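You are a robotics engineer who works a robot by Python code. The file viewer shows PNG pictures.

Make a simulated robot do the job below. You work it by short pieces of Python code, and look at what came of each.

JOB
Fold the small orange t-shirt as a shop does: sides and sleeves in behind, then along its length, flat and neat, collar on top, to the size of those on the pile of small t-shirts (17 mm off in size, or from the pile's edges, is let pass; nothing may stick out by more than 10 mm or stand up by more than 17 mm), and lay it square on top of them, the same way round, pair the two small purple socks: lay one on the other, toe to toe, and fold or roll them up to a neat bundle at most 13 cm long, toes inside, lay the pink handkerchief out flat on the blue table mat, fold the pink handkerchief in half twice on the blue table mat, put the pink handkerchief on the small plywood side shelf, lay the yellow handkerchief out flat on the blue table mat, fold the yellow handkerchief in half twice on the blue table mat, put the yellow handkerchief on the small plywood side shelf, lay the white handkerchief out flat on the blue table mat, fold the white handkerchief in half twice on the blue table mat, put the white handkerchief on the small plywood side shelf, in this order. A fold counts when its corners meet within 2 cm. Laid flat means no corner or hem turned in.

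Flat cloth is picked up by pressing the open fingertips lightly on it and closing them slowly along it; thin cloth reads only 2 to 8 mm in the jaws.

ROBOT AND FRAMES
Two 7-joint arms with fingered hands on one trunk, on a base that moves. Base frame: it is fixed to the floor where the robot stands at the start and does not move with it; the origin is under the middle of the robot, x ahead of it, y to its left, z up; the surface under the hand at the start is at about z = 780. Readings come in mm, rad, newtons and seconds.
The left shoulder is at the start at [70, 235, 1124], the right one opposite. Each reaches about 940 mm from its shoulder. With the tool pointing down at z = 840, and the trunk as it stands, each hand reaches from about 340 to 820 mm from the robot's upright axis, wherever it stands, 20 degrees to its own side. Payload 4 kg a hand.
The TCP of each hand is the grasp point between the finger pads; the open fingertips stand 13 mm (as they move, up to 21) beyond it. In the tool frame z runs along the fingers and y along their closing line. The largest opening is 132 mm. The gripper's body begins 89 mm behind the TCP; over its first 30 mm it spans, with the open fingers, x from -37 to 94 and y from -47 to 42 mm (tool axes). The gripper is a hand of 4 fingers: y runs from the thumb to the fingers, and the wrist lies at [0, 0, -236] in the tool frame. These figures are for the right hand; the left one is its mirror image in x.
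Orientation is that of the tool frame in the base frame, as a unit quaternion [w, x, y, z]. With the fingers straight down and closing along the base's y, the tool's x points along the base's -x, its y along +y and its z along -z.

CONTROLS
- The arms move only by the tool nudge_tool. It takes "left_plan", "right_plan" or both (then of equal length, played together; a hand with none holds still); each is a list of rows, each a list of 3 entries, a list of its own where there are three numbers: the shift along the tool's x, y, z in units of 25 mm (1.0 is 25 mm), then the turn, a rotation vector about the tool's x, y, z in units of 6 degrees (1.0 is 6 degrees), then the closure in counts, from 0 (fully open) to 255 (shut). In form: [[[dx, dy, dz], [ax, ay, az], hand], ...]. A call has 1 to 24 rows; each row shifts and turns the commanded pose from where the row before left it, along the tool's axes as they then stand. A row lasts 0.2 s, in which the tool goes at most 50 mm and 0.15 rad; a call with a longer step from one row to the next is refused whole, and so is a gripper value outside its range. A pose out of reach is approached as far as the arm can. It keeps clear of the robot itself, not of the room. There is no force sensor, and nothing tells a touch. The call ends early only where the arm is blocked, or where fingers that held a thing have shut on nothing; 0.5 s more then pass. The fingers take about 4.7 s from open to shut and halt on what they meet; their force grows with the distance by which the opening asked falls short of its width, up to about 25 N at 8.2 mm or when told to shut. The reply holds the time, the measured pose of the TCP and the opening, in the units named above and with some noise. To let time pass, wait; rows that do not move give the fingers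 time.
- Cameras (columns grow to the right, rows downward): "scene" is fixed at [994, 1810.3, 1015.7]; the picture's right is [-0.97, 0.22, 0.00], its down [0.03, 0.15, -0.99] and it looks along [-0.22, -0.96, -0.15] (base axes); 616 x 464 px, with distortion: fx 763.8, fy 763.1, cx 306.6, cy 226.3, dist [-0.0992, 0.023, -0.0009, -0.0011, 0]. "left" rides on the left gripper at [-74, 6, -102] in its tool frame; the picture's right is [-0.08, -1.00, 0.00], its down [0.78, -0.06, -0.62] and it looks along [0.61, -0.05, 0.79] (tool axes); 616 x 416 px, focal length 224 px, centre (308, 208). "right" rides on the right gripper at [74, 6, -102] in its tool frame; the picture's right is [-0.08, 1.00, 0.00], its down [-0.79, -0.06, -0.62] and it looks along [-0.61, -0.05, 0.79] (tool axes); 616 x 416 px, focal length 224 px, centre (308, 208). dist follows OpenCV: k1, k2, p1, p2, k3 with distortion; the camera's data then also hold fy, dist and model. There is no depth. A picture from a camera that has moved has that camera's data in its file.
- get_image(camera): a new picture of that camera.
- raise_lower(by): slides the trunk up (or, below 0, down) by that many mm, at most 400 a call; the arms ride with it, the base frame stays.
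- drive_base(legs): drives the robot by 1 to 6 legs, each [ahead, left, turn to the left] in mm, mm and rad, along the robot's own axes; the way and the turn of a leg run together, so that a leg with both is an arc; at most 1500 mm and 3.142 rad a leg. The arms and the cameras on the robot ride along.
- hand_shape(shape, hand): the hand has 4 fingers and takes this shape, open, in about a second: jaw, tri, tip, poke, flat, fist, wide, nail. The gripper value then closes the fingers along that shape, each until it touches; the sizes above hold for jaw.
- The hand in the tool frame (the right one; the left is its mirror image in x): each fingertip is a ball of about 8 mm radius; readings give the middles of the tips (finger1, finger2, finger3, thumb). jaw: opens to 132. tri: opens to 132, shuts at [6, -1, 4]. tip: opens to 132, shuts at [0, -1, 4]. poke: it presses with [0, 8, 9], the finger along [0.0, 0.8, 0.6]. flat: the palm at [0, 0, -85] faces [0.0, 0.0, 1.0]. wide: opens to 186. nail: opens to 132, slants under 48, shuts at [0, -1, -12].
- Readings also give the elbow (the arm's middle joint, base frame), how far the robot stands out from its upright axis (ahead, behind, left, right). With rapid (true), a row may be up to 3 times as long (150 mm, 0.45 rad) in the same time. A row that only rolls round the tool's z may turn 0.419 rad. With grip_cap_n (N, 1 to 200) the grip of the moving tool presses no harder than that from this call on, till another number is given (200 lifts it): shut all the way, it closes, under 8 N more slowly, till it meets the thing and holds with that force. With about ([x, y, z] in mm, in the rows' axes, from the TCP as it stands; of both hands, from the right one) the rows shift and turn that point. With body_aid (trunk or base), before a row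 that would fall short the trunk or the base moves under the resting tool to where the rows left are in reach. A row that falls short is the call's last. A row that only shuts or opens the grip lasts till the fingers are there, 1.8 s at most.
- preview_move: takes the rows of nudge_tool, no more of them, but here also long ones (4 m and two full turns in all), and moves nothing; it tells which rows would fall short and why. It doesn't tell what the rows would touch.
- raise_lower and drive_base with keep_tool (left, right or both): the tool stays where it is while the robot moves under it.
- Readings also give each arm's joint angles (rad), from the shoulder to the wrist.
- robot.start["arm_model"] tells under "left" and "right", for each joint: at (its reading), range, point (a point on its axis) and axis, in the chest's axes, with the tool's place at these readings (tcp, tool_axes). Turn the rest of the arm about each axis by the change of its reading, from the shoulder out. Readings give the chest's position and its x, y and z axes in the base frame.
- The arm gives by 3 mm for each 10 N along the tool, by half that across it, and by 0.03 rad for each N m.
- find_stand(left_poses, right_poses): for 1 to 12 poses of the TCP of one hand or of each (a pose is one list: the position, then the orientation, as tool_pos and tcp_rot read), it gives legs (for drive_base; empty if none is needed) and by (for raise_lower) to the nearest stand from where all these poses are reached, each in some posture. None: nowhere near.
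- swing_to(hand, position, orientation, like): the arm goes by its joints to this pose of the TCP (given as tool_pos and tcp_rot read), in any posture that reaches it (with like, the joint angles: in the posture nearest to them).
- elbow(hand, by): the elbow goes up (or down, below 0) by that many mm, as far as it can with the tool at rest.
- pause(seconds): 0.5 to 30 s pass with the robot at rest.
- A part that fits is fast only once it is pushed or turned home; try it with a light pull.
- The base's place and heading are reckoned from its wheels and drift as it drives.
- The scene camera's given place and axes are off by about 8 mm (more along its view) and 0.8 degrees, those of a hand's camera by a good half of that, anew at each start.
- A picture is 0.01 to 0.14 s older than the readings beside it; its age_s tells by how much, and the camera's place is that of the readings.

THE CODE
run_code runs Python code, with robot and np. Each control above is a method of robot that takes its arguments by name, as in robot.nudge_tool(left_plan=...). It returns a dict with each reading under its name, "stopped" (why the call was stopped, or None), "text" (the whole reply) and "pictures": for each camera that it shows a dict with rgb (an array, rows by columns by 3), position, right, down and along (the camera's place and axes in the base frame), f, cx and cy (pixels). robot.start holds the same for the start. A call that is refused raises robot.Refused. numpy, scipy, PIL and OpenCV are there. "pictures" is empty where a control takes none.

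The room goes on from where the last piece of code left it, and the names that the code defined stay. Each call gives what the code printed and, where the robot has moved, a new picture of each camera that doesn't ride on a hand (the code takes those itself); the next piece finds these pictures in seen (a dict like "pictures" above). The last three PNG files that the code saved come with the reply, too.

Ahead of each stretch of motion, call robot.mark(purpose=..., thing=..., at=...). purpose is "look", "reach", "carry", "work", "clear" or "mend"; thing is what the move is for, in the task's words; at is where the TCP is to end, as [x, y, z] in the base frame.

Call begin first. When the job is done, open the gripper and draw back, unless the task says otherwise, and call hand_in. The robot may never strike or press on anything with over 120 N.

Request:
begin()

```text
The code runs in /workdir/runs/start0.
time_s: 0.0
left_tool_pos: [560.5, -42.7, 1106.7]
left_tcp_rot: [0.009, 0.003, 1.0, 0.0]
left_width: 131.9
left_shape: jaw
left_fingertips: [[-23.5, 73.6, 4.7], [0.3, 74.1, 5.5], [23.9, 74.5, 5.5], [-0.2, -75.7, 4.3]]
left_joint angles: [2.477, -0.188, -2.208, 1.103, -1.33, 1.114, -2.012]
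left_elbow: [292.1, 146.1, 1377.2]
right_tool_pos: [378.9, -416.5, 1041.6]
right_tcp_rot: [0.004, 0.001, 1.0, -0.002]
right_width: 131.9
right_shape: jaw
right_fingertips: [[22.6, 74.4, 5.6], [0.4, 73.2, 5.3], [-22.9, 74.1, 4.7], [0.1, -74.7, 3.6]]
right_joint angles: [0.136, 2.347, 0.112, 2.145, -1.274, 0.756, 0.693]
right_elbow: [67.0, -481.0, 1371.9]
trunk travel left (down, up): [-603.0, 337.0]
robot x, y, heading: [3.0, 1.3, 0.001]
stands out: [660.0, 290.0, 300.0, 570.0]
chest position: [14.5, -2.2, 1124.9]
chest axes: [[0.9999, 0.0, -0.0128], [0.0001, 1.0, 0.0018], [0.0128, -0.0018, 0.9999]]
at 0 s; pictures: scene
```

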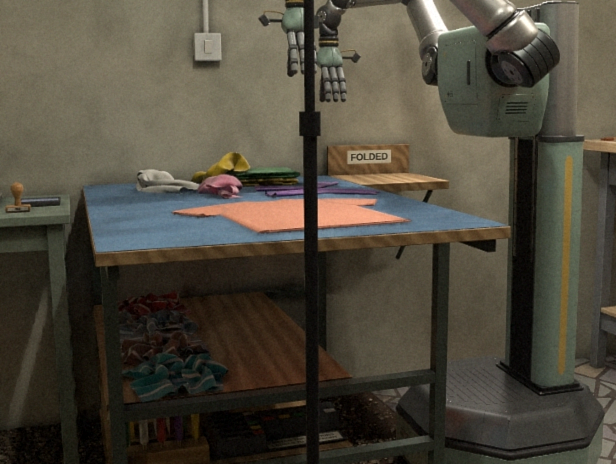

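```python
from PIL import Image
import cv2, time
print(robot.start.keys())
print(robot.start['text'])
print(robot.start['arm_model'])
def save(p,name,scale=2):
    im=Image.fromarray(p['rgb']); im=im.resize((im.width*scale,im.height*scale),Image.LANCZOS); im.save(name)
P={}
for c in ['left','right','scene']:
    r=robot.get_image(camera=c)
    p=r['pictures'][c]; P[c]=p
    print(c,{k:v for k,v in p.items() if k!='rgb'})
    save(p,c+'.png')
```

```text
dict_keys(['stopped', 'text', 'time_s', 'left_tool_pos', 'left_tcp_rot', 'left_width', 'left_shape', 'left_fingertips', 'left_joint angles', 'left_elbow', 'right_tool_pos', 'right_tcp_rot', 'right_width', 'right_shape', 'right_fingertips', 'right_joint angles', 'right_elbow', 'trunk travel left (down, up)', 'robot x, y, heading', 'stands out', 'chest position', 'chest axes', 'pictures', 'arm_model'])
time_s: 0.0
left_tool_pos: [560.5, -42.7, 1106.7]
left_tcp_rot: [0.009, 0.003, 1.0, 0.0]
left_width: 131.9
left_shape: jaw
left_fingertips: [[-23.5, 73.6, 4.7], [0.3, 74.1, 5.5], [23.9, 74.5, 5.5], [-0.2, -75.7, 4.3]]
left_joint angles: [2.477, -0.188, -2.208, 1.103, -1.33, 1.114, -2.012]
left_elbow: [292.1, 146.1, 1377.2]
right_tool_pos: [378.9, -416.5, 1041.6]
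right_tcp_rot: [0.004, 0.001, 1.0, -0.002]
right_width: 131.9
right_shape: jaw
right_fingertips: [[22.6, 74.4, 5.6], [0.4, 73.2, 5.3], [-22.9, 74.1, 4.7], [0.1, -74.7, 3.6]]
right_joint angles: [0.136, 2.347, 0.112, 2.145, -1.274, 0.756, 0.693]
right_elbow: [67.0, -481.0, 1371.9]
trunk travel left (down, up): [-603.0, 337.0]
robot x, y, heading: [3.0, 1.3, 0.001]
stands out: [660.0, 290.0, 300.0, 570.0]
chest position: [14.5, -2.2, 1124.9]
chest axes: [[0.9999, 0.0, -0.0128], [0.0001, 1.0, 0.0018], [0.0128, -0.0018, 0.9999]]
{'left': {'at': [2.47627, -0.1885, -2.20732, 1.1034, -1.33029, 1.11352, -2.01306], 'range': [[-1.15192, 2.96706], [-0.40143, 2.56563], [-2.56563, 2.56563], [0.03491, 2.51327], [-1.46608, 1.46608], [-2.00713, 2.00713], [-3.00197, 3.00197]], 'point': [[55.7, 164.3, -0.7], [55.7, 237.6, -0.9], [117.8, 218.2, 80.5], [274.8, 148.2, 255.3], [456.7, -67.2, 262.6], [521.9, -37.5, 230.6], [524.3, -37.7, 175.7]], 'axis': [[0.0, -1.0, 0.0018], [-0.7945, 0.0011, 0.6073], [-0.5965, 0.186, -0.7808], [0.7066, 0.5831, -0.4009], [-0.361, -0.1902, -0.9129], [-0.4228, 0.906, -0.0216], [-0.043, 0.0037, 0.9991]], 'slides': [False, False, False, False, False, False, False], 'tcp': [532.1, -38.3, -5.5], 'tool_axes': [[-0.9991, 0.0051, -0.0431], [0.0052, 1.0, -0.0035], [0.043, -0.0037, -0.9991]]}, 'right': {'at': [0.13648, 2.34712, 0.1124, 2.14501, -1.27461, 0.7566, 0.69237], 'range': [[-1.15192, 2.96706], [-0.40143, 2.56563], [-2.56563, 2.56563], [0.03491, 2.51327], [-1.46608, 1.46608], [-2.00713, 2.00713], [-3.00197, 3.00197]], 'point': [[55.7, -160.2, -0.1], [55.7, -233.4, 0.0], [44.8, -307.7, 72.3], [49.9, -478.4, 248.2], [308.0, -368.8, 218.1], [344.2, -410.8, 162.6], [346.0, -411.2, 107.6]], 'axis': [[0.0, -1.0, 0.0018], [-0.9889, -0.0003, -0.1487], [-0.1042, -0.7122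, 0.6942], [-0.2163, 0.6975, 0.6832], [0.4397, -0.5552, 0.706], [0.7706, 0.637, 0.0209], [0.0336, -0.0079, -0.9994]], 'slides': [False, False, False, False, False, False, False], 'tcp': [352.1, -412.7, -73.6], 'tool_axes': [[-0.9994, 0.0019, -0.0336], [0.0021, 1.0, -0.0079], [0.0336, -0.0079, -0.9994]]}}
left {'position': array([ 631.9,  -37.4, 1210. ]), 'right': array([ 0.0725, -0.9974,  0.0023]), 'down': array([-0.7954, -0.0565,  0.6035]), 'along': array([-0.6018, -0.0456, -0.7974]), 'f': 224.0, 'cx': 308.0, 'cy': 208.0, 'age_s': 0.052}
right {'position': array([ 303.1, -410.1, 1142.6]), 'right': array([ 0.0791,  0.9968, -0.0045]), 'down': array([ 0.7803, -0.059 ,  0.6225]), 'along': array([ 0.6202, -0.0527, -0.7826]), 'f': 224.0, 'cx': 308.0, 'cy': 208.0, 'age_s': 0.047}
scene {'position': array([ 994. , 1810.3, 1015.7]), 'right': array([-0.9744,  0.2248,  0.    ]), 'down': array([ 0.0344,  0.1493, -0.9882]), 'along': array([-0.2222, -0.9629, -0.1532]), 'f': 763.8, 'cx': 306.6, 'cy': 226.3, 'fy': 763.1, 'dist': array([-0.0992,  0.023 , -0.0009, -0.0011,  0.    ]), 'model': 'radial', 'age_s': 0.038}
at 0 s; pictures: left.png, right.png, scene.png
```

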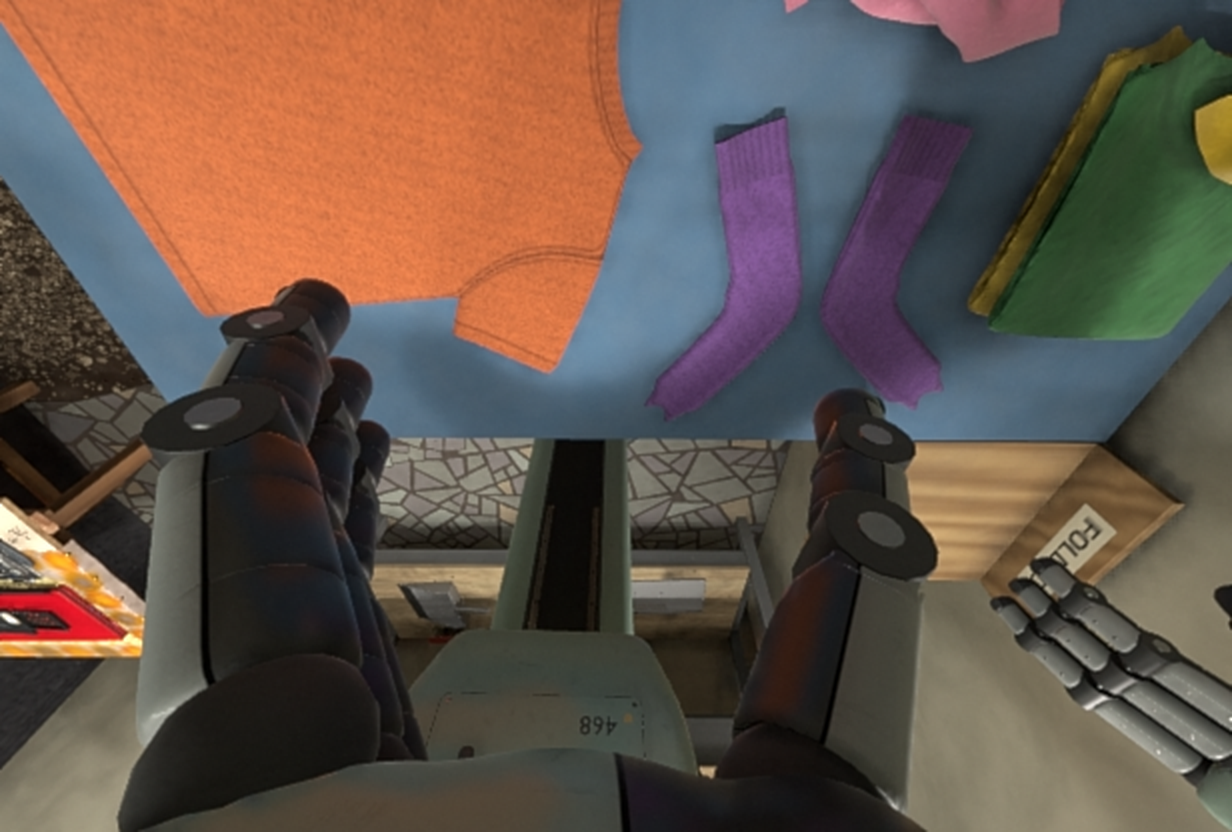

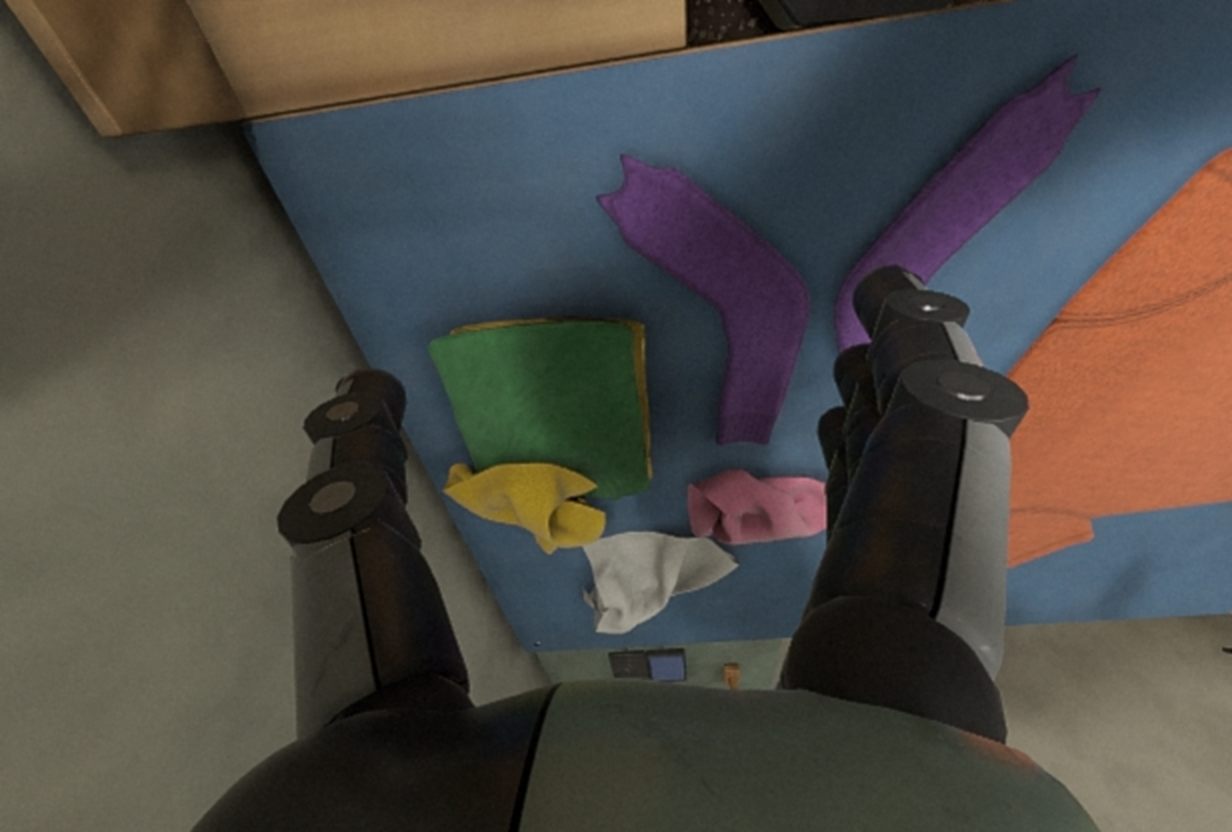

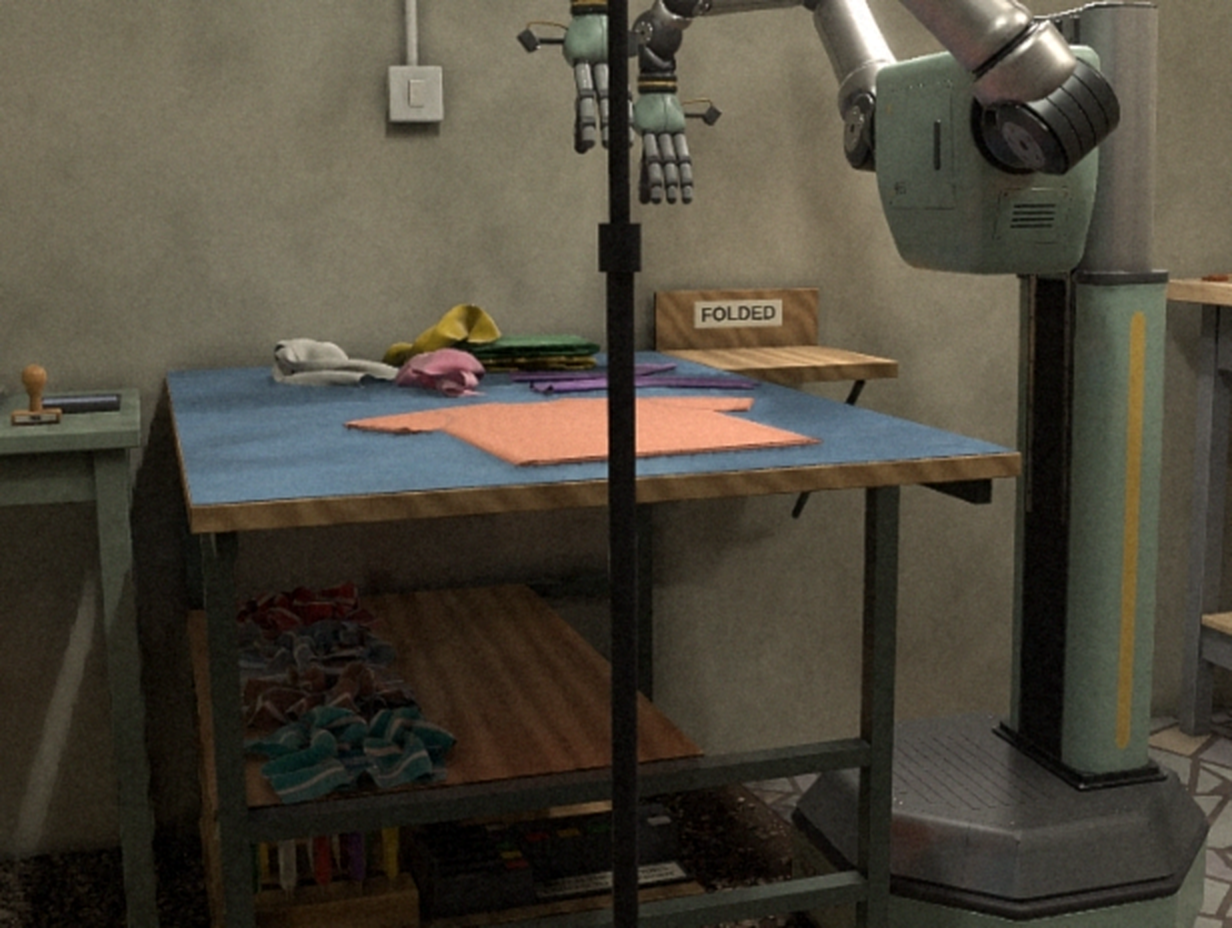

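```python
from scipy.spatial.transform import Rotation as Rot
ZT=780.
def proj(p,X):
    X=np.asarray(X,float); d=X-p['position']
    x=d@p['right']; y=d@p['down']; z=d@p['along']
    z=np.where(z<1,np.nan,z)
    a=x/z;b=y/z
    if 'dist' in p:
        k1,k2,p1,p2,k3=p['dist']; r2=a*a+b*b; rad=1+k1*r2+k2*r2**2+k3*r2**3
        a,b=a*rad+2*p1*a*b+p2*(r2+2*a*a), b*rad+p1*(r2+2*b*b)+2*p2*a*b
    return np.stack([p['cx']+p['f']*a,p['cy']+p.get('fy',p['f'])*b],-1)
def ray(p,u,v):
    a=(u-p['cx'])/p['f']; b=(v-p['cy'])/p.get('fy',p['f'])
    if 'dist' in p:
        K=np.eye(3); q=cv2.undistortPoints(np.array([[[a,b]]],float),K,np.array(p['dist'],float))[0,0]; a,b=q
    d=p['along']+a*p['right']+b*p['down']
    return d/np.linalg.norm(d)
def back(p,u,v,z=ZT):
    d=ray(p,u,v); t=(z-p['position'][2])/d[2]
    return p['position']+t*d
def tri(obs):
    A=np.zeros((3,3));b=np.zeros(3)
    for p,u,v in obs:
        d=ray(p,u,v); M=np.eye(3)-np.outer(d,d); A+=M;b+=M@p['position']
    X=np.linalg.solve(A,b)
    return X,[np.round(proj(p,X)-[u,v],1) for p,u,v in obs]
def ortho(p,name=None,xr=(150,1150),yr=(-750,650),z=ZT,s=1.0,grid=100,gain=1.0,marks=()):
    # image: up = +x, left = +y
    xs=np.arange(xr[1],xr[0],-1/s); ys=np.arange(yr[1],yr[0],-1/s)
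    X,Y=np.meshgrid(xs,ys,indexing='ij')
    uv=proj(p,np.stack([X,Y,np.full_like(X,z)],-1)); uv=np.nan_to_num(uv,nan=-100).astype(np.float32)
    im=cv2.remap(p['rgb'],uv[...,0],uv[...,1],cv2.INTER_CUBIC)
    im=np.clip(im*gain,0,255).astype(np.uint8)
    raw=im.copy()
    if grid:
        ov=im.copy()
        for x in range(int(np.ceil(xr[0]/grid)*grid),int(xr[1])+1,grid):
            r=int(round((xr[1]-x)*s)); cv2.line(ov,(0,r),(im.shape[1],r),(255,255,255),1); cv2.putText(im,str(x),(2,r-2),0,0.45,(255,255,0),1); cv2.putText(ov,str(x),(2,r-2),0,0.45,(255,255,0),1)
        for y in range(int(np.ceil(yr[0]/grid)*grid),int(yr[1])+1,grid):
            c=int(round((yr[1]-y)*s)); cv2.line(ov,(c,0),(c,im.shape[0]),(255,255,255),1); cv2.putText(im,str(y),(c+2,12),0,0.45,(255,255,0),1); cv2.putText(ov,str(y),(c+2,12),0,0.45,(255,255,0),1)
        im=cv2.addWeighted(ov,0.3,im,0.7,0)
    for m in marks:
        cv2.drawMarker(im,(int(round((yr[1]-m[1])*s)),int(round((xr[1]-m[0])*s))),(255,0,0),cv2.MARKER_CROSS,10,1)
    if name: Image.fromarray(im).save(name)
    return raw
for c in P: ortho(P[c],'o_'+c+'.png')
```

```text
at 0 s; pictures: o_left.png, o_right.png, o_scene.png
```

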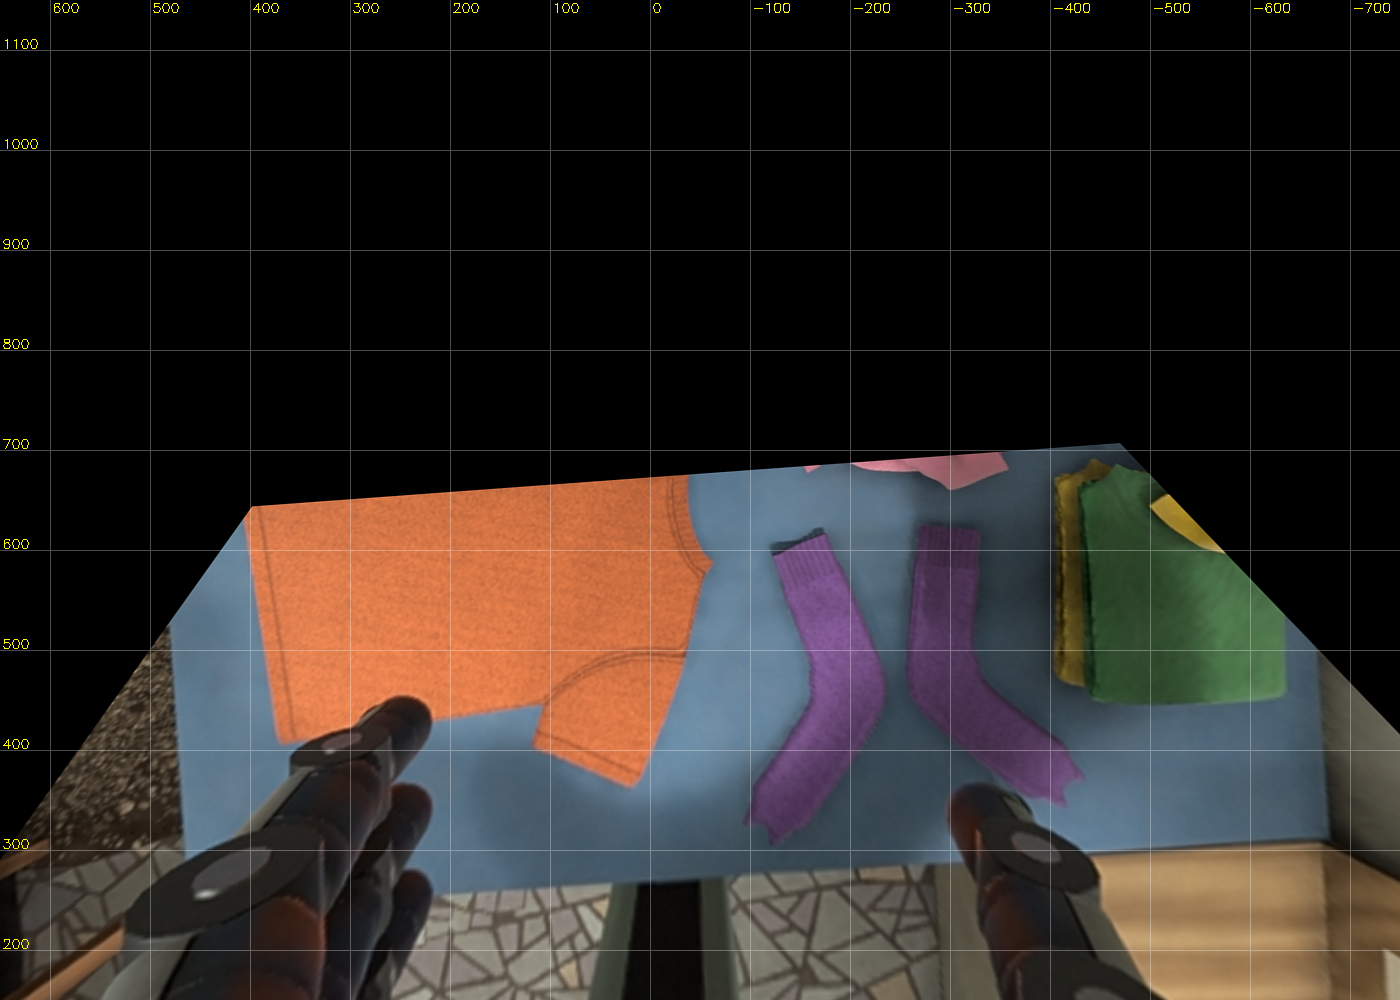

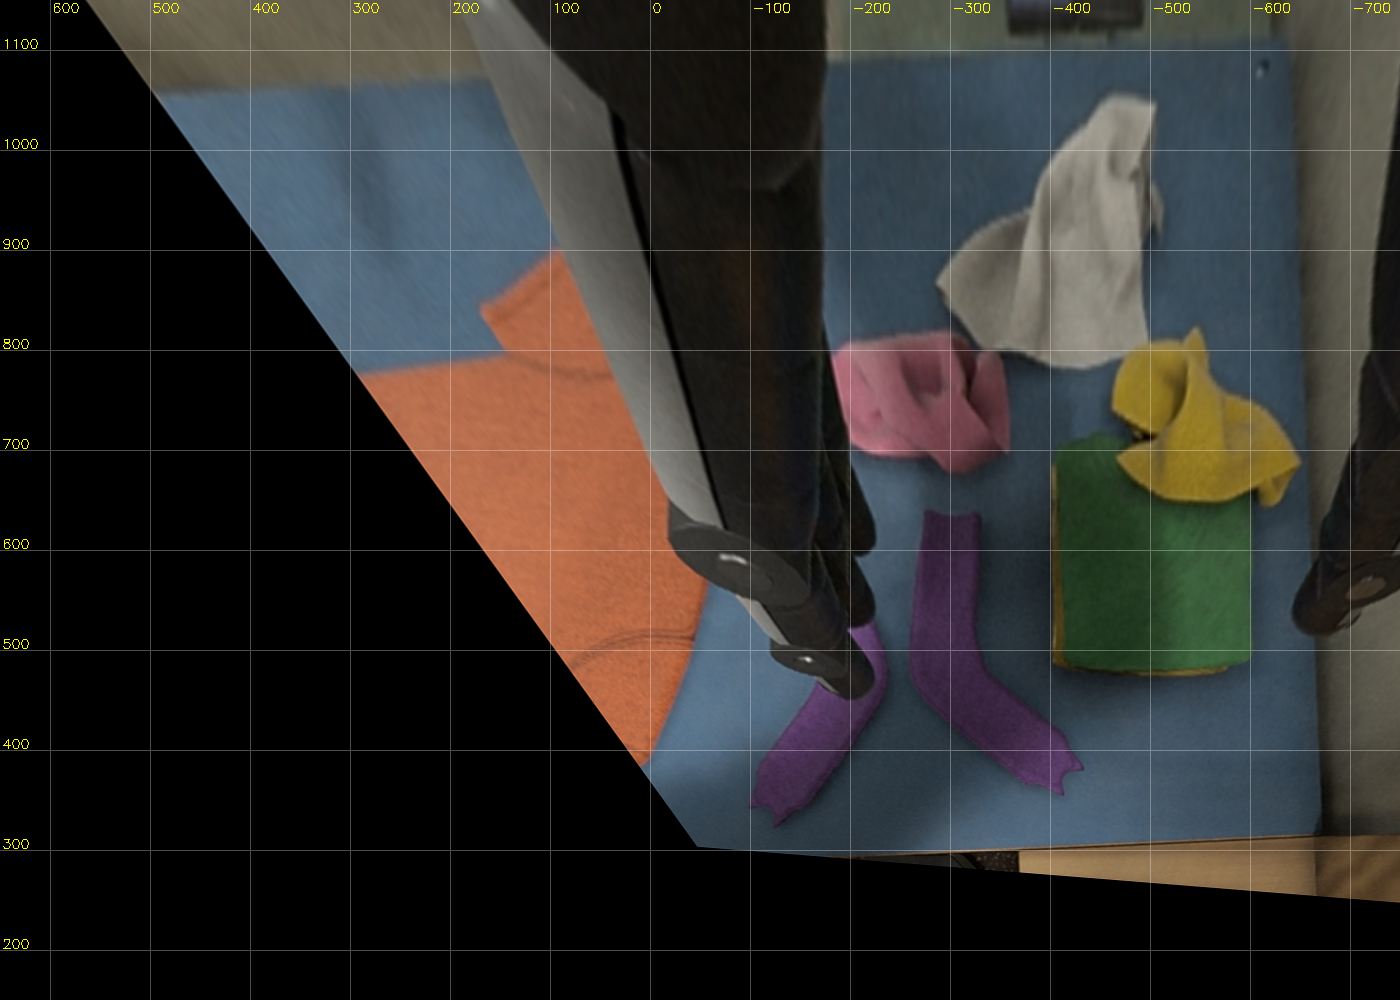

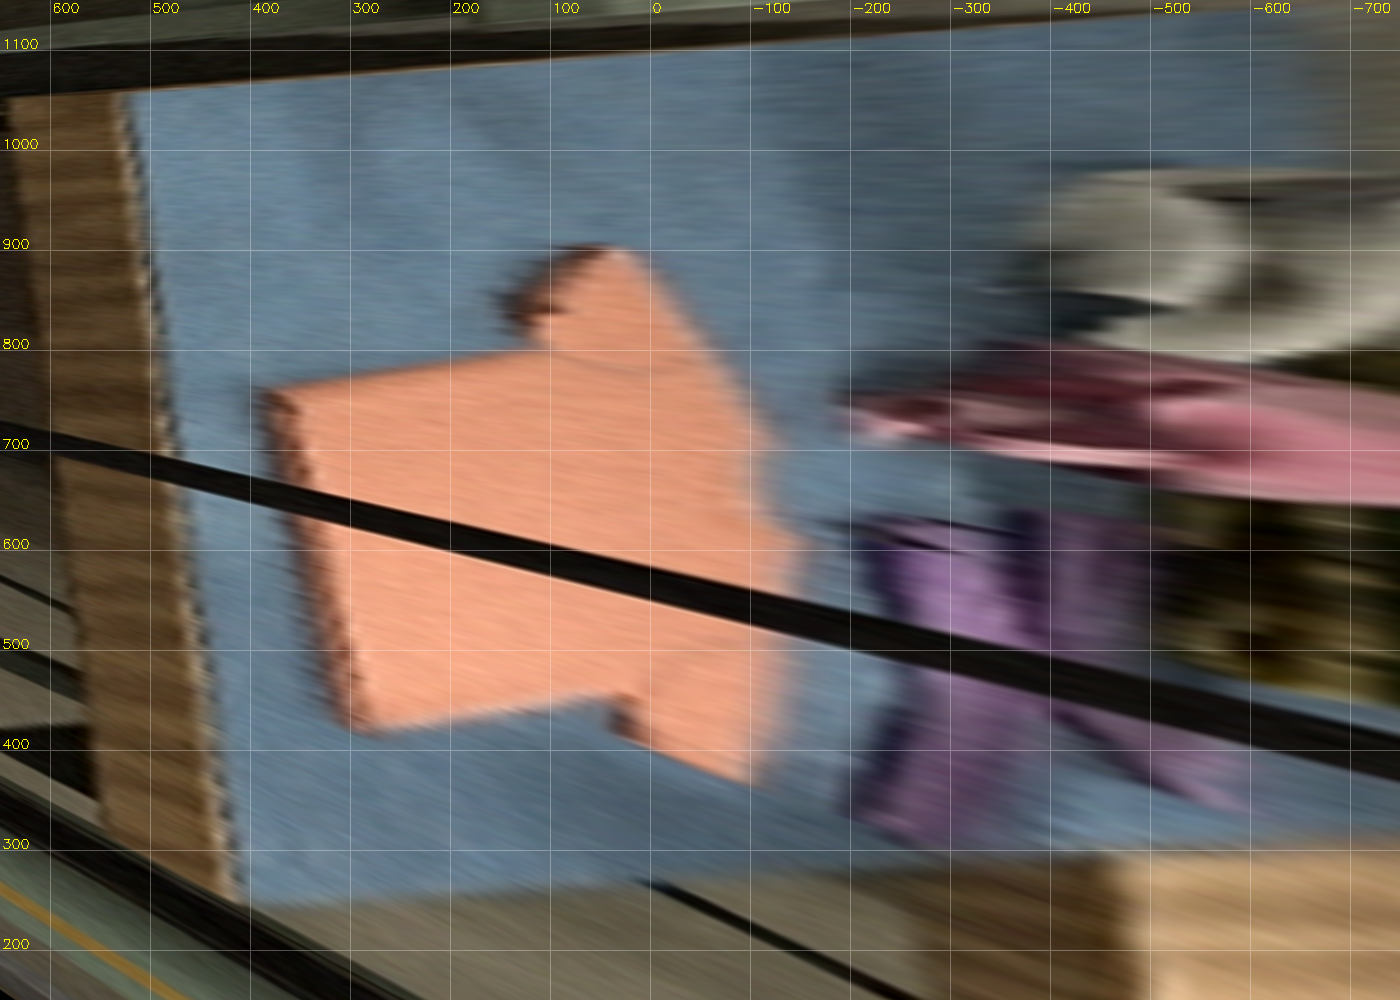

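```python
def grab(c,n=4):
    ims=[];ps=[]
    for i in range(n):
        r=robot.get_image(camera=c); p=r['pictures'][c]; ims.append(p['rgb'].astype(np.float32)); ps.append(p)
    q=dict(ps[-1]); q['rgb']=np.clip(np.mean(ims,0)+0.5,0,255).astype(np.uint8)
    for k in ['position','right','down','along']: q[k]=np.mean([p[k] for p in ps],0)
    q['cam']=c
    return q
t=time.time()
P={c:grab(c,6) for c in ['left','right','scene']}
print(time.time()-t)
r=robot.get_image(camera='left'); print(r.keys()); print(r['text'])
def crop(p,box,name,scale=5,gain=1.0,gamma=1.0):
    u0,v0,u1,v1=box
    a=p['rgb'][v0:v1,u0:u1].astype(np.float32)*gain
    a=255*(np.clip(a,0,255)/255)**gamma
    im=cv2.resize(a.astype(np.uint8),None,fx=scale,fy=scale,interpolation=cv2.INTER_CUBIC)
    st=10 if scale>=6 else 20
    for u in range((u0//st+1)*st,u1,st):
        x=int((u-u0+0.5)*scale); cv2.line(im,(x,0),(x,6),(255,255,0),1); cv2.putText(im,str(u),(x-12,18),0,0.38,(255,255,0),1)
    for v in range((v0//st+1)*st,v1,st):
        y=int((v-v0+0.5)*scale); cv2.line(im,(0,y),(6,y),(255,255,0),1); cv2.putText(im,str(v),(8,y+4),0,0.38,(255,255,0),1)
    Image.fromarray(im).save(name)
crop(P['right'],(200,140,430,330),'a.png',6,gamma=0.75)
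crop(P['left'],(440,0,616,200),'b.png',6,gamma=0.75)
crop(P['scene'],(120,130,460,250),'c.png',4,gamma=0.75)
```

```text
5.510805606842041
dict_keys(['stopped', 'text', 'taken', 'pictures'])
taken
at 0 s; pictures: a.png, b.png, c.png
```

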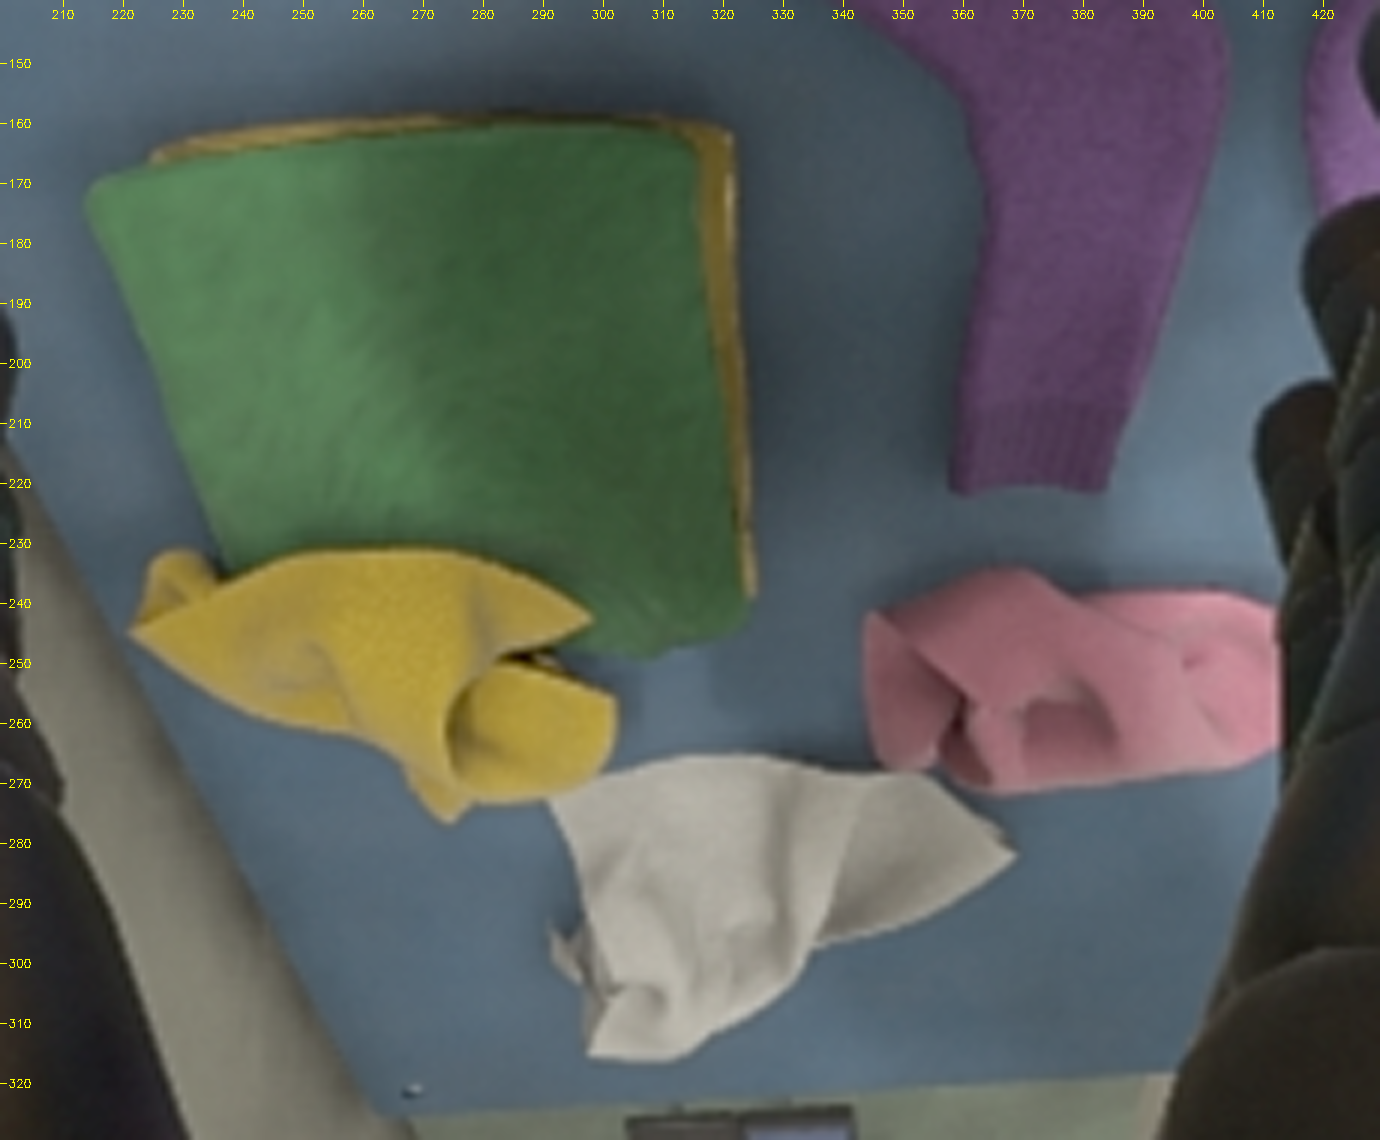

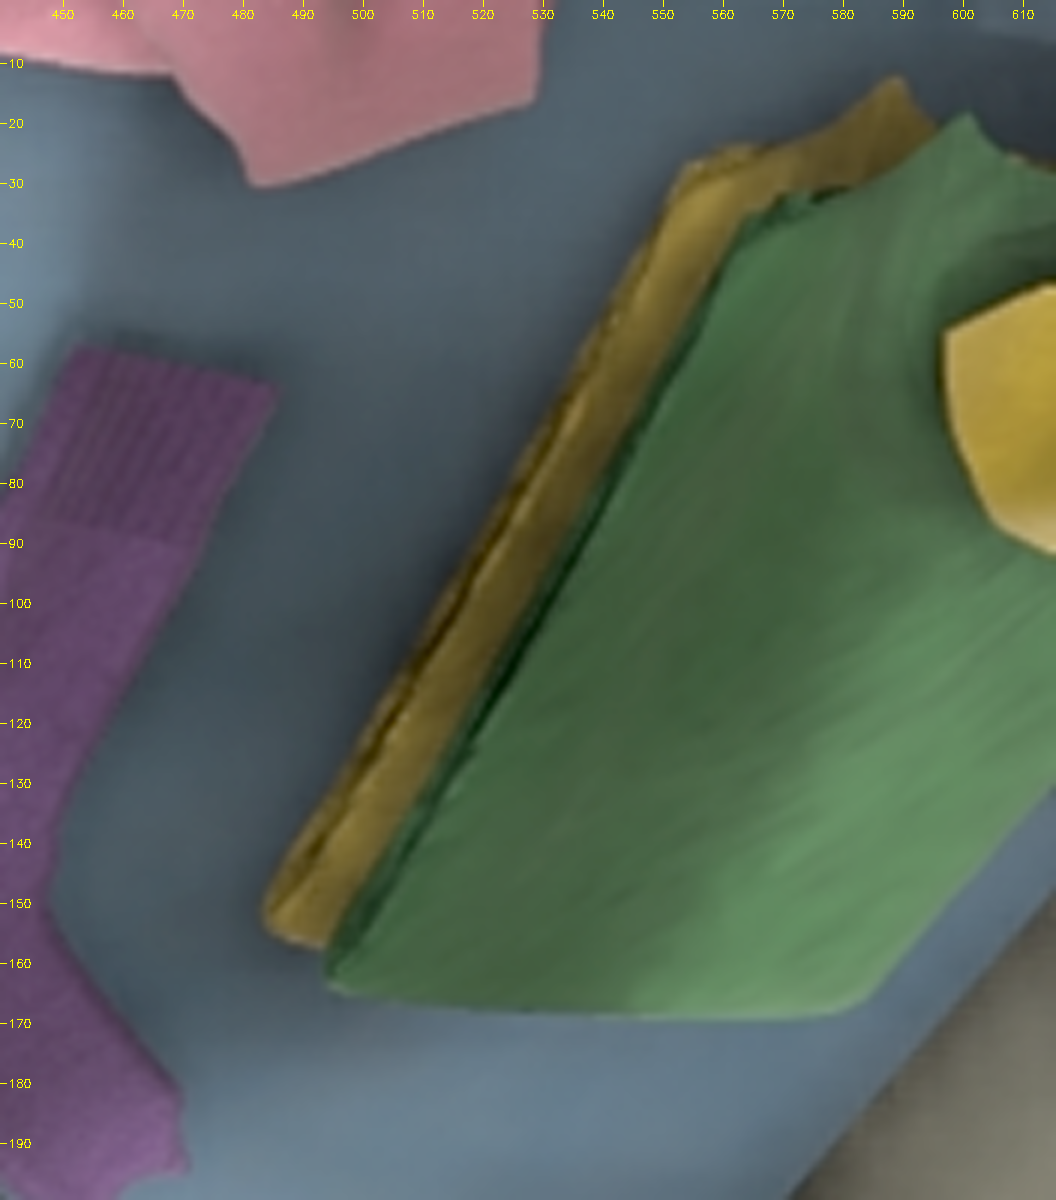

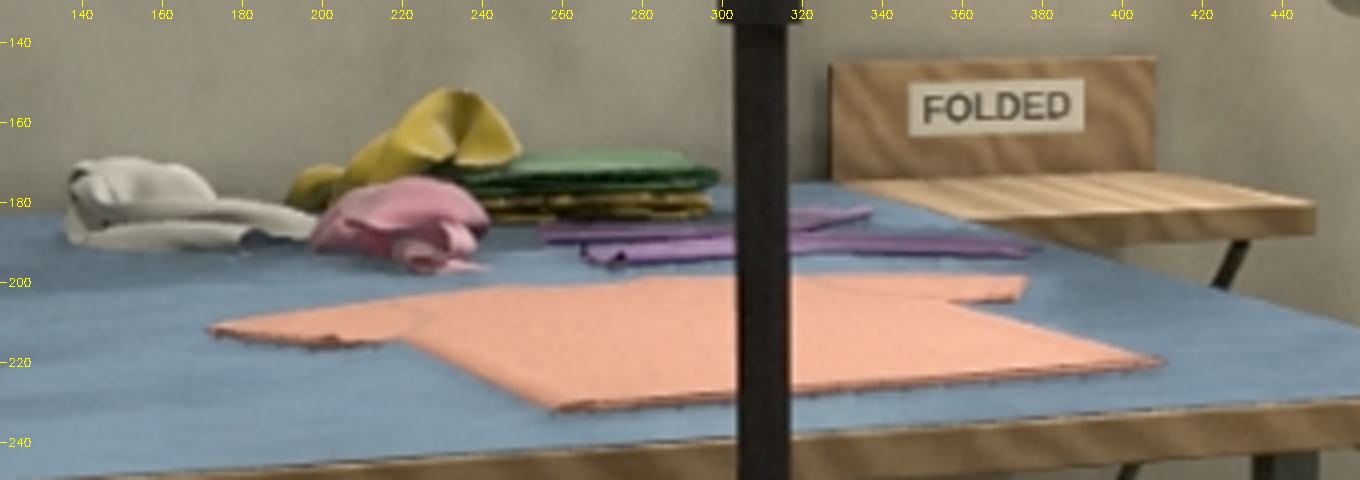

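```python
from scipy.optimize import least_squares
from scipy.spatial.transform import Slerp
from scipy.interpolate import CubicSpline, PchipInterpolator
np.set_printoptions(precision=1,suppress=True,linewidth=160)
def q2R(q): return Rot.from_quat([q[1],q[2],q[3],q[0]])
def R2q(R):
    x,y,z,w=R.as_quat(); return [float(w),float(x),float(y),float(z)]
ST=robot.start
CMD={h:[np.array(ST[h+'_tool_pos'],float),q2R(ST[h+'_tcp_rot']),0.] for h in ['left','right']}
LOG=[]
def ori(yaw,tilt=0,tdir=0):
    """yaw: heading (deg) of tool y (thumb->fingers); tilt: fingers lean by that many deg towards heading tdir"""
    a=np.radians(yaw); y=np.array([np.cos(a),np.sin(a),0]); z=np.array([0,0,-1.]); x=np.cross(y,z)
    R=Rot.from_matrix(np.stack([x,y,z],1))
    d=np.array([np.cos(np.radians(tdir)),np.sin(np.radians(tdir)),0]); ax=np.cross(z,d)
    return Rot.from_rotvec(ax*np.radians(tilt))*R
def meas(h): return np.array(ST[h+'_tool_pos'],float),q2R(ST[h+'_tcp_rot'])
def rows_of(h,seq,start=None):
    p,R,g=start or CMD[h]; rows=[]
    for (p2,R2,g2) in seq:
        d=R.inv().apply(np.asarray(p2,float)-p)/25; a=np.degrees((R.inv()*R2).as_rotvec())/6
        rows.append([[float(v) for v in d],[float(v) for v in a],int(round(g2))]); p,R=np.asarray(p2,float),R2
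    return rows
def status(hs=('left','right')):
    for h in hs:
        p,R=meas(h)
        print(h,'pos',p,'err',p-CMD[h][0],'rot err deg',np.degrees((R*CMD[h][1].inv()).as_rotvec()),'w',ST[h+'_width'],'g',CMD[h][2],'\n   q',ST[h+'_joint angles'],'elbow',ST[h+'_elbow'],'\n   tips',ST[h+'_fingertips'])
    print('t',ST['time_s'],'base',ST['robot x, y, heading'],'chest',ST['chest position'],'stopped',ST['stopped'])
def upd(r):
    global ST
    ST=r; LOG.append({k:v for k,v in r.items() if k!='pictures'})
def sync(hs=('left','right')):
    for h in hs:
        p,R=meas(h); CMD[h][0]=p; CMD[h][1]=R
def play(L=None,R=None,quiet=False,**kw):
    seqs={h:list(s) for h,s in (('left',L),('right',R)) if s is not None}
    n=max(len(s) for s in seqs.values())
    for h in seqs: seqs[h]+= [seqs[h][-1]]*(n-len(seqs[h]))
    for i in range(0,n,24):
        args={h+'_plan':rows_of(h,s[i:i+24]) for h,s in seqs.items()}
        r=robot.nudge_tool(**args,**kw); upd(r)
        for h,s in seqs.items():
            e=s[i:i+24][-1]; CMD[h]=[np.array(e[0],float),e[1],e[2]]
        if r['stopped']:
            print('STOPPED',r['stopped']); print(r['text']); sync(seqs.keys()); return False
    if not quiet: status(seqs.keys())
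    return True
def preview(L=None,R=None):
    args={h+'_plan':rows_of(h,s) for h,s in (('left',L),('right',R)) if s is not None}
    r=robot.preview_move(**args); print(r['text']); return r
def path(h,wps,n=None,v=38,w=7.0,start=None,ease=True):
    """smooth path through waypoints (pos,Rot,grip) ; grip is the aim for the stretch leading to it"""
    s0=start or CMD[h]
    pts=[np.array(s0[0],float)]+[np.array(x[0],float) for x in wps]; Rs=[s0[1]]+[x[1] for x in wps]; gs=[s0[2]]+[x[2] for x in wps]
    seg=[max(np.linalg.norm(pts[i+1]-pts[i])/v,np.degrees((Rs[i].inv()*Rs[i+1]).magnitude())/w,1e-3) for i in range(len(wps))]
    T=np.concatenate([[0],np.cumsum(seg)])
    if n is None: n=int(np.ceil(T[-1]*1.08+(1.5 if ease else 0)))
    if ease and n>=4:
        wt=np.ones(n); wt[0]=0.5; wt[-1]=0.35; wt[-2]=0.75
    else: wt=np.ones(n)
    t=np.cumsum(wt)/wt.sum()*T[-1]; t[-1]=T[-1]
    f=PchipInterpolator(T,np.array(pts)); sl=Slerp(T,Rot.concatenate(Rs))
    out=[]
    for ti in t:
        k=min(np.searchsorted(T,ti-1e-9),len(T)-1)
        out.append((f(ti),sl([min(ti,T[-1])])[0],gs[max(k,1)]))
    return out
def both(wl,wr,**kw):
    n=kw.pop('n',None) or max(len(path('left',wl,**kw)),len(path('right',wr,**kw)))
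    return path('left',wl,n=n,**kw),path('right',wr,n=n,**kw)
AM=robot.start['arm_model']
def fk(h,q):
    m=AM[h]; R=np.eye(3); t=np.zeros(3); pts=[]
    for i in range(7):
        a=np.array(m['axis'][i]); a=a/np.linalg.norm(a); c=np.array(m['point'][i])
        pts.append(R@c+t)
        Ri=Rot.from_rotvec(a*(q[i]-m['at'][i])).as_matrix()
        t=R@(c-Ri@c)+t; R=R@Ri
    return R@np.array(m['tcp'])+t, R@np.array(m['tool_axes']).T, np.array(pts)
def chest(base=None,dz=0):
    if base is None: return np.array(ST['chest position'])+[0,0,dz],np.array(ST['chest axes']).T
    Rz=Rot.from_euler('z',base[2]).as_matrix()
    return np.array([base[0],base[1],ST['chest position'][2]+dz])+Rz@np.array([11.5,-3.5,0]), Rz@np.array(robot.start['chest axes']).T
def ik(h,p,R,q0=None,base=None,dz=0,wq=0.02):
    c,A=chest(base,dz); pc=A.T@(np.asarray(p,float)-c); Rc=A.T@R.as_matrix()
    q0=np.array(ST[h+'_joint angles'] if q0 is None else q0,float); rg=np.array(AM[h]['range']); lo=rg[:,0]+0.02; hi=rg[:,1]-0.02
    def f(q):
        t,Rr,_=fk(h,q); return np.concatenate([(t-pc)/10,Rot.from_matrix(Rr@Rc.T).as_rotvec()*30,wq*(q-q0)])
    s=least_squares(f,np.clip(q0,lo+1e-3,hi-1e-3),bounds=(lo,hi),max_nfev=60)
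    t,Rr,pts=fk(h,s.x)
    return s.x,np.linalg.norm(t-pc),np.degrees(Rot.from_matrix(Rr@Rc.T).magnitude()),pts@A.T+c
for h in ['left','right']:
    t,Rr,pts=fk(h,ST[h+'_joint angles']); c,A=chest(); print(h,A@t+c,pts@A.T+c)
L,R_,S=P['left'],P['right'],P['scene']
for nm,o in dict(corner=[(L,552,221),(R_,123,61)],sA1=[(L,323,202),(R_,549.5,44.5)],sB1=[(L,471,194),(R_,299,99.5)],cuff1=[(L,452.5,57),(R_,383.5,221)],cuff2=[(L,486,63.5),(R_,358.5,221.5)],
  g_nl=[(L,494,164),(R_,315,163.5)],g_nr=[(L,583,166),(R_,215,171)],neck=[(L,601,18),(R_,306,249)],g_fl=[(L,564,35),(R_,323,243)],y1=[(L,597,55),(R_,298,242)],y2=[(L,605,88),(R_,278,232)],ytop=[(S,233,152),(R_,277,256)],y2s=[(S,249,168),(R_,278,232)]).items():
    print(nm,*tri(o))
```

```text
left [ 546.7  -40.2 1113. ] [[  70.2  162.1 1123.8]
 [  70.2  235.4 1123.7]
 [ 133.3  215.9 1204.3]
 [ 292.4  145.7 1377.1]
 [ 474.6  -69.5 1382. ]
 [ 539.4  -39.7 1349.2]
 [ 541.1  -39.8 1294.3]]
right [ 365.7 -414.8 1045.8] [[  70.2 -162.4 1123.8]
 [  70.2 -235.6 1123.8]
 [  60.2 -310.  1196.1]
 [  67.6 -481.1 1371.5]
 [ 325.4 -371.5 1338.2]
 [ 360.8 -413.4 1282.1]
 [ 361.9 -413.7 1227.1]]
corner [ 317.4 -660.4  790.8] [array([-1.4,  0.2]), array([-1. ,  1.5])]
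sA1 [338.  -98.4 786. ] [array([ 1.7, -2.1]), array([ 6.7, -4.4])]
sB1 [ 379.7 -429.5  786.7] [array([ 1.2, -0.5]), array([ 1. , -1.5])]
cuff1 [ 629.  -272.9  784.2] [array([ 4.2, -2.6]), array([ 1.9, -2.1])]
cuff2 [ 623.8 -327.4  788.1] [array([ 3.7, -1.9]), array([ 1.4, -1.8])]
g_nl [ 468.1 -411.4  817.3] [array([ 2.2, -0.7]), array([ 1.3, -1.7])]
g_nr [ 473.8 -580.2  816.8] [array([-1.6,  0.2]), array([-0.7,  0.9])]
neck [ 685.5 -445.   804.3] [array([ 3.1, -1.2]), array([ 0.6, -1. ])]
g_fl [ 664.3 -405.7  807.6] [array([ 3.6, -1.5]), array([ 0.9, -1.3])]
y1 [ 644.5 -458.2  820.4] [array([ 2.7, -0.9]), array([ 0.6, -1. ])]
y2 [ 605.2 -493.6  829.8] [array([ 0.9, -0.2]), array([ 0.3, -0.4])]
ytop [ 673.6 -506.2  864.7] [array([5.2, 6.2]), array([-1.3, 12.3])]
y2s [ 631.1 -500.8  824.4] [array([3.4, 3.3]), array([-0.9,  7. ])]
at 0 s; pictures: none, as the robot has not moved
```

```python
A0=np.array(robot.start['chest axes']).T; c0=np.array(robot.start['chest position'])
def chest(base=None,dz=0):
    if base is None: c,A=np.array(ST['chest position'])+[0,0,dz],np.array(ST['chest axes']).T
    else:
        Rz=Rot.from_euler('z',base[2]).as_matrix()
        c,A=np.array([base[0],base[1],ST['chest position'][2]+dz])+Rz@np.array([11.5,-3.5,0]), Rz@A0
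    return c+A@np.array([14.,-2,0]),A@A0
for h in ['left','right']:
    t,Rr,pts=fk(h,ST[h+'_joint angles']); c,A=chest(); print(h,A@t+c,ST[h+'_tool_pos'])
def tips_w(h,st=None):
    st=st or ST
    return q2R(st[h+'_tcp_rot']).apply(np.array(st[h+'_fingertips']))+np.array(st[h+'_tool_pos'])
def overlay(p,name,pts,rad=8,box=None,scale=3,gamma=0.6):
    u0,v0,u1,v1=box or (0,0,p['rgb'].shape[1],p['rgb'].shape[0])
    a=(255*(p['rgb'][v0:v1,u0:u1]/255.)**gamma).astype(np.uint8)
    im=cv2.resize(a,None,fx=scale,fy=scale,interpolation=cv2.INTER_CUBIC)
    for X in pts:
        d=X-p['position']; n=d/np.linalg.norm(d); e1=np.cross(n,[0.3,0.5,0.8]); e1/=np.linalg.norm(e1); e2=np.cross(n,e1)
        th=np.linspace(0,2*np.pi,24,endpoint=False)
        for uv in proj(p,X+rad*(np.outer(np.cos(th),e1)+np.outer(np.sin(th),e2))):
            if np.isfinite(uv).all(): cv2.circle(im,(int((uv[0]-u0+.5)*scale),int((uv[1]-v0+.5)*scale)),1,(0,255,0),-1)
    Image.fromarray(im).save(name)
overlay(P['left'],'a.png',tips_w('left'),box=(60,110,500,320))
overlay(P['right'],'b.png',tips_w('right'),box=(120,110,560,320))
overlay(P['scene'],'c.png',np.vstack([tips_w('left'),tips_w('right')]),box=(240,0,400,120),scale=7)
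for h in ['left','right']:
    p=P[h]; t,R=meas(h); print(h,R.inv().apply(p['position']-t),np.round(R.inv().apply([p['right'],p['down'],p['along']])*1000))
```

```text
left [ 560.5  -42.2 1106. ] [560.5, -42.7, 1106.7]
right [ 378.6 -416.7 1040.4] [378.9, -416.5, 1041.6]
left [ -73.2    5.7 -102. ] [[ -79. -997.   -1.]
 [ 784.  -61. -618.]
 [ 616.  -49.  786.]]
right [  75.     5.8 -101.6] [[ -77.  997.    1.]
 [-785.  -60. -616.]
 [-614.  -48.  788.]]
at 0 s; pictures: a.png, b.png, c.png
```

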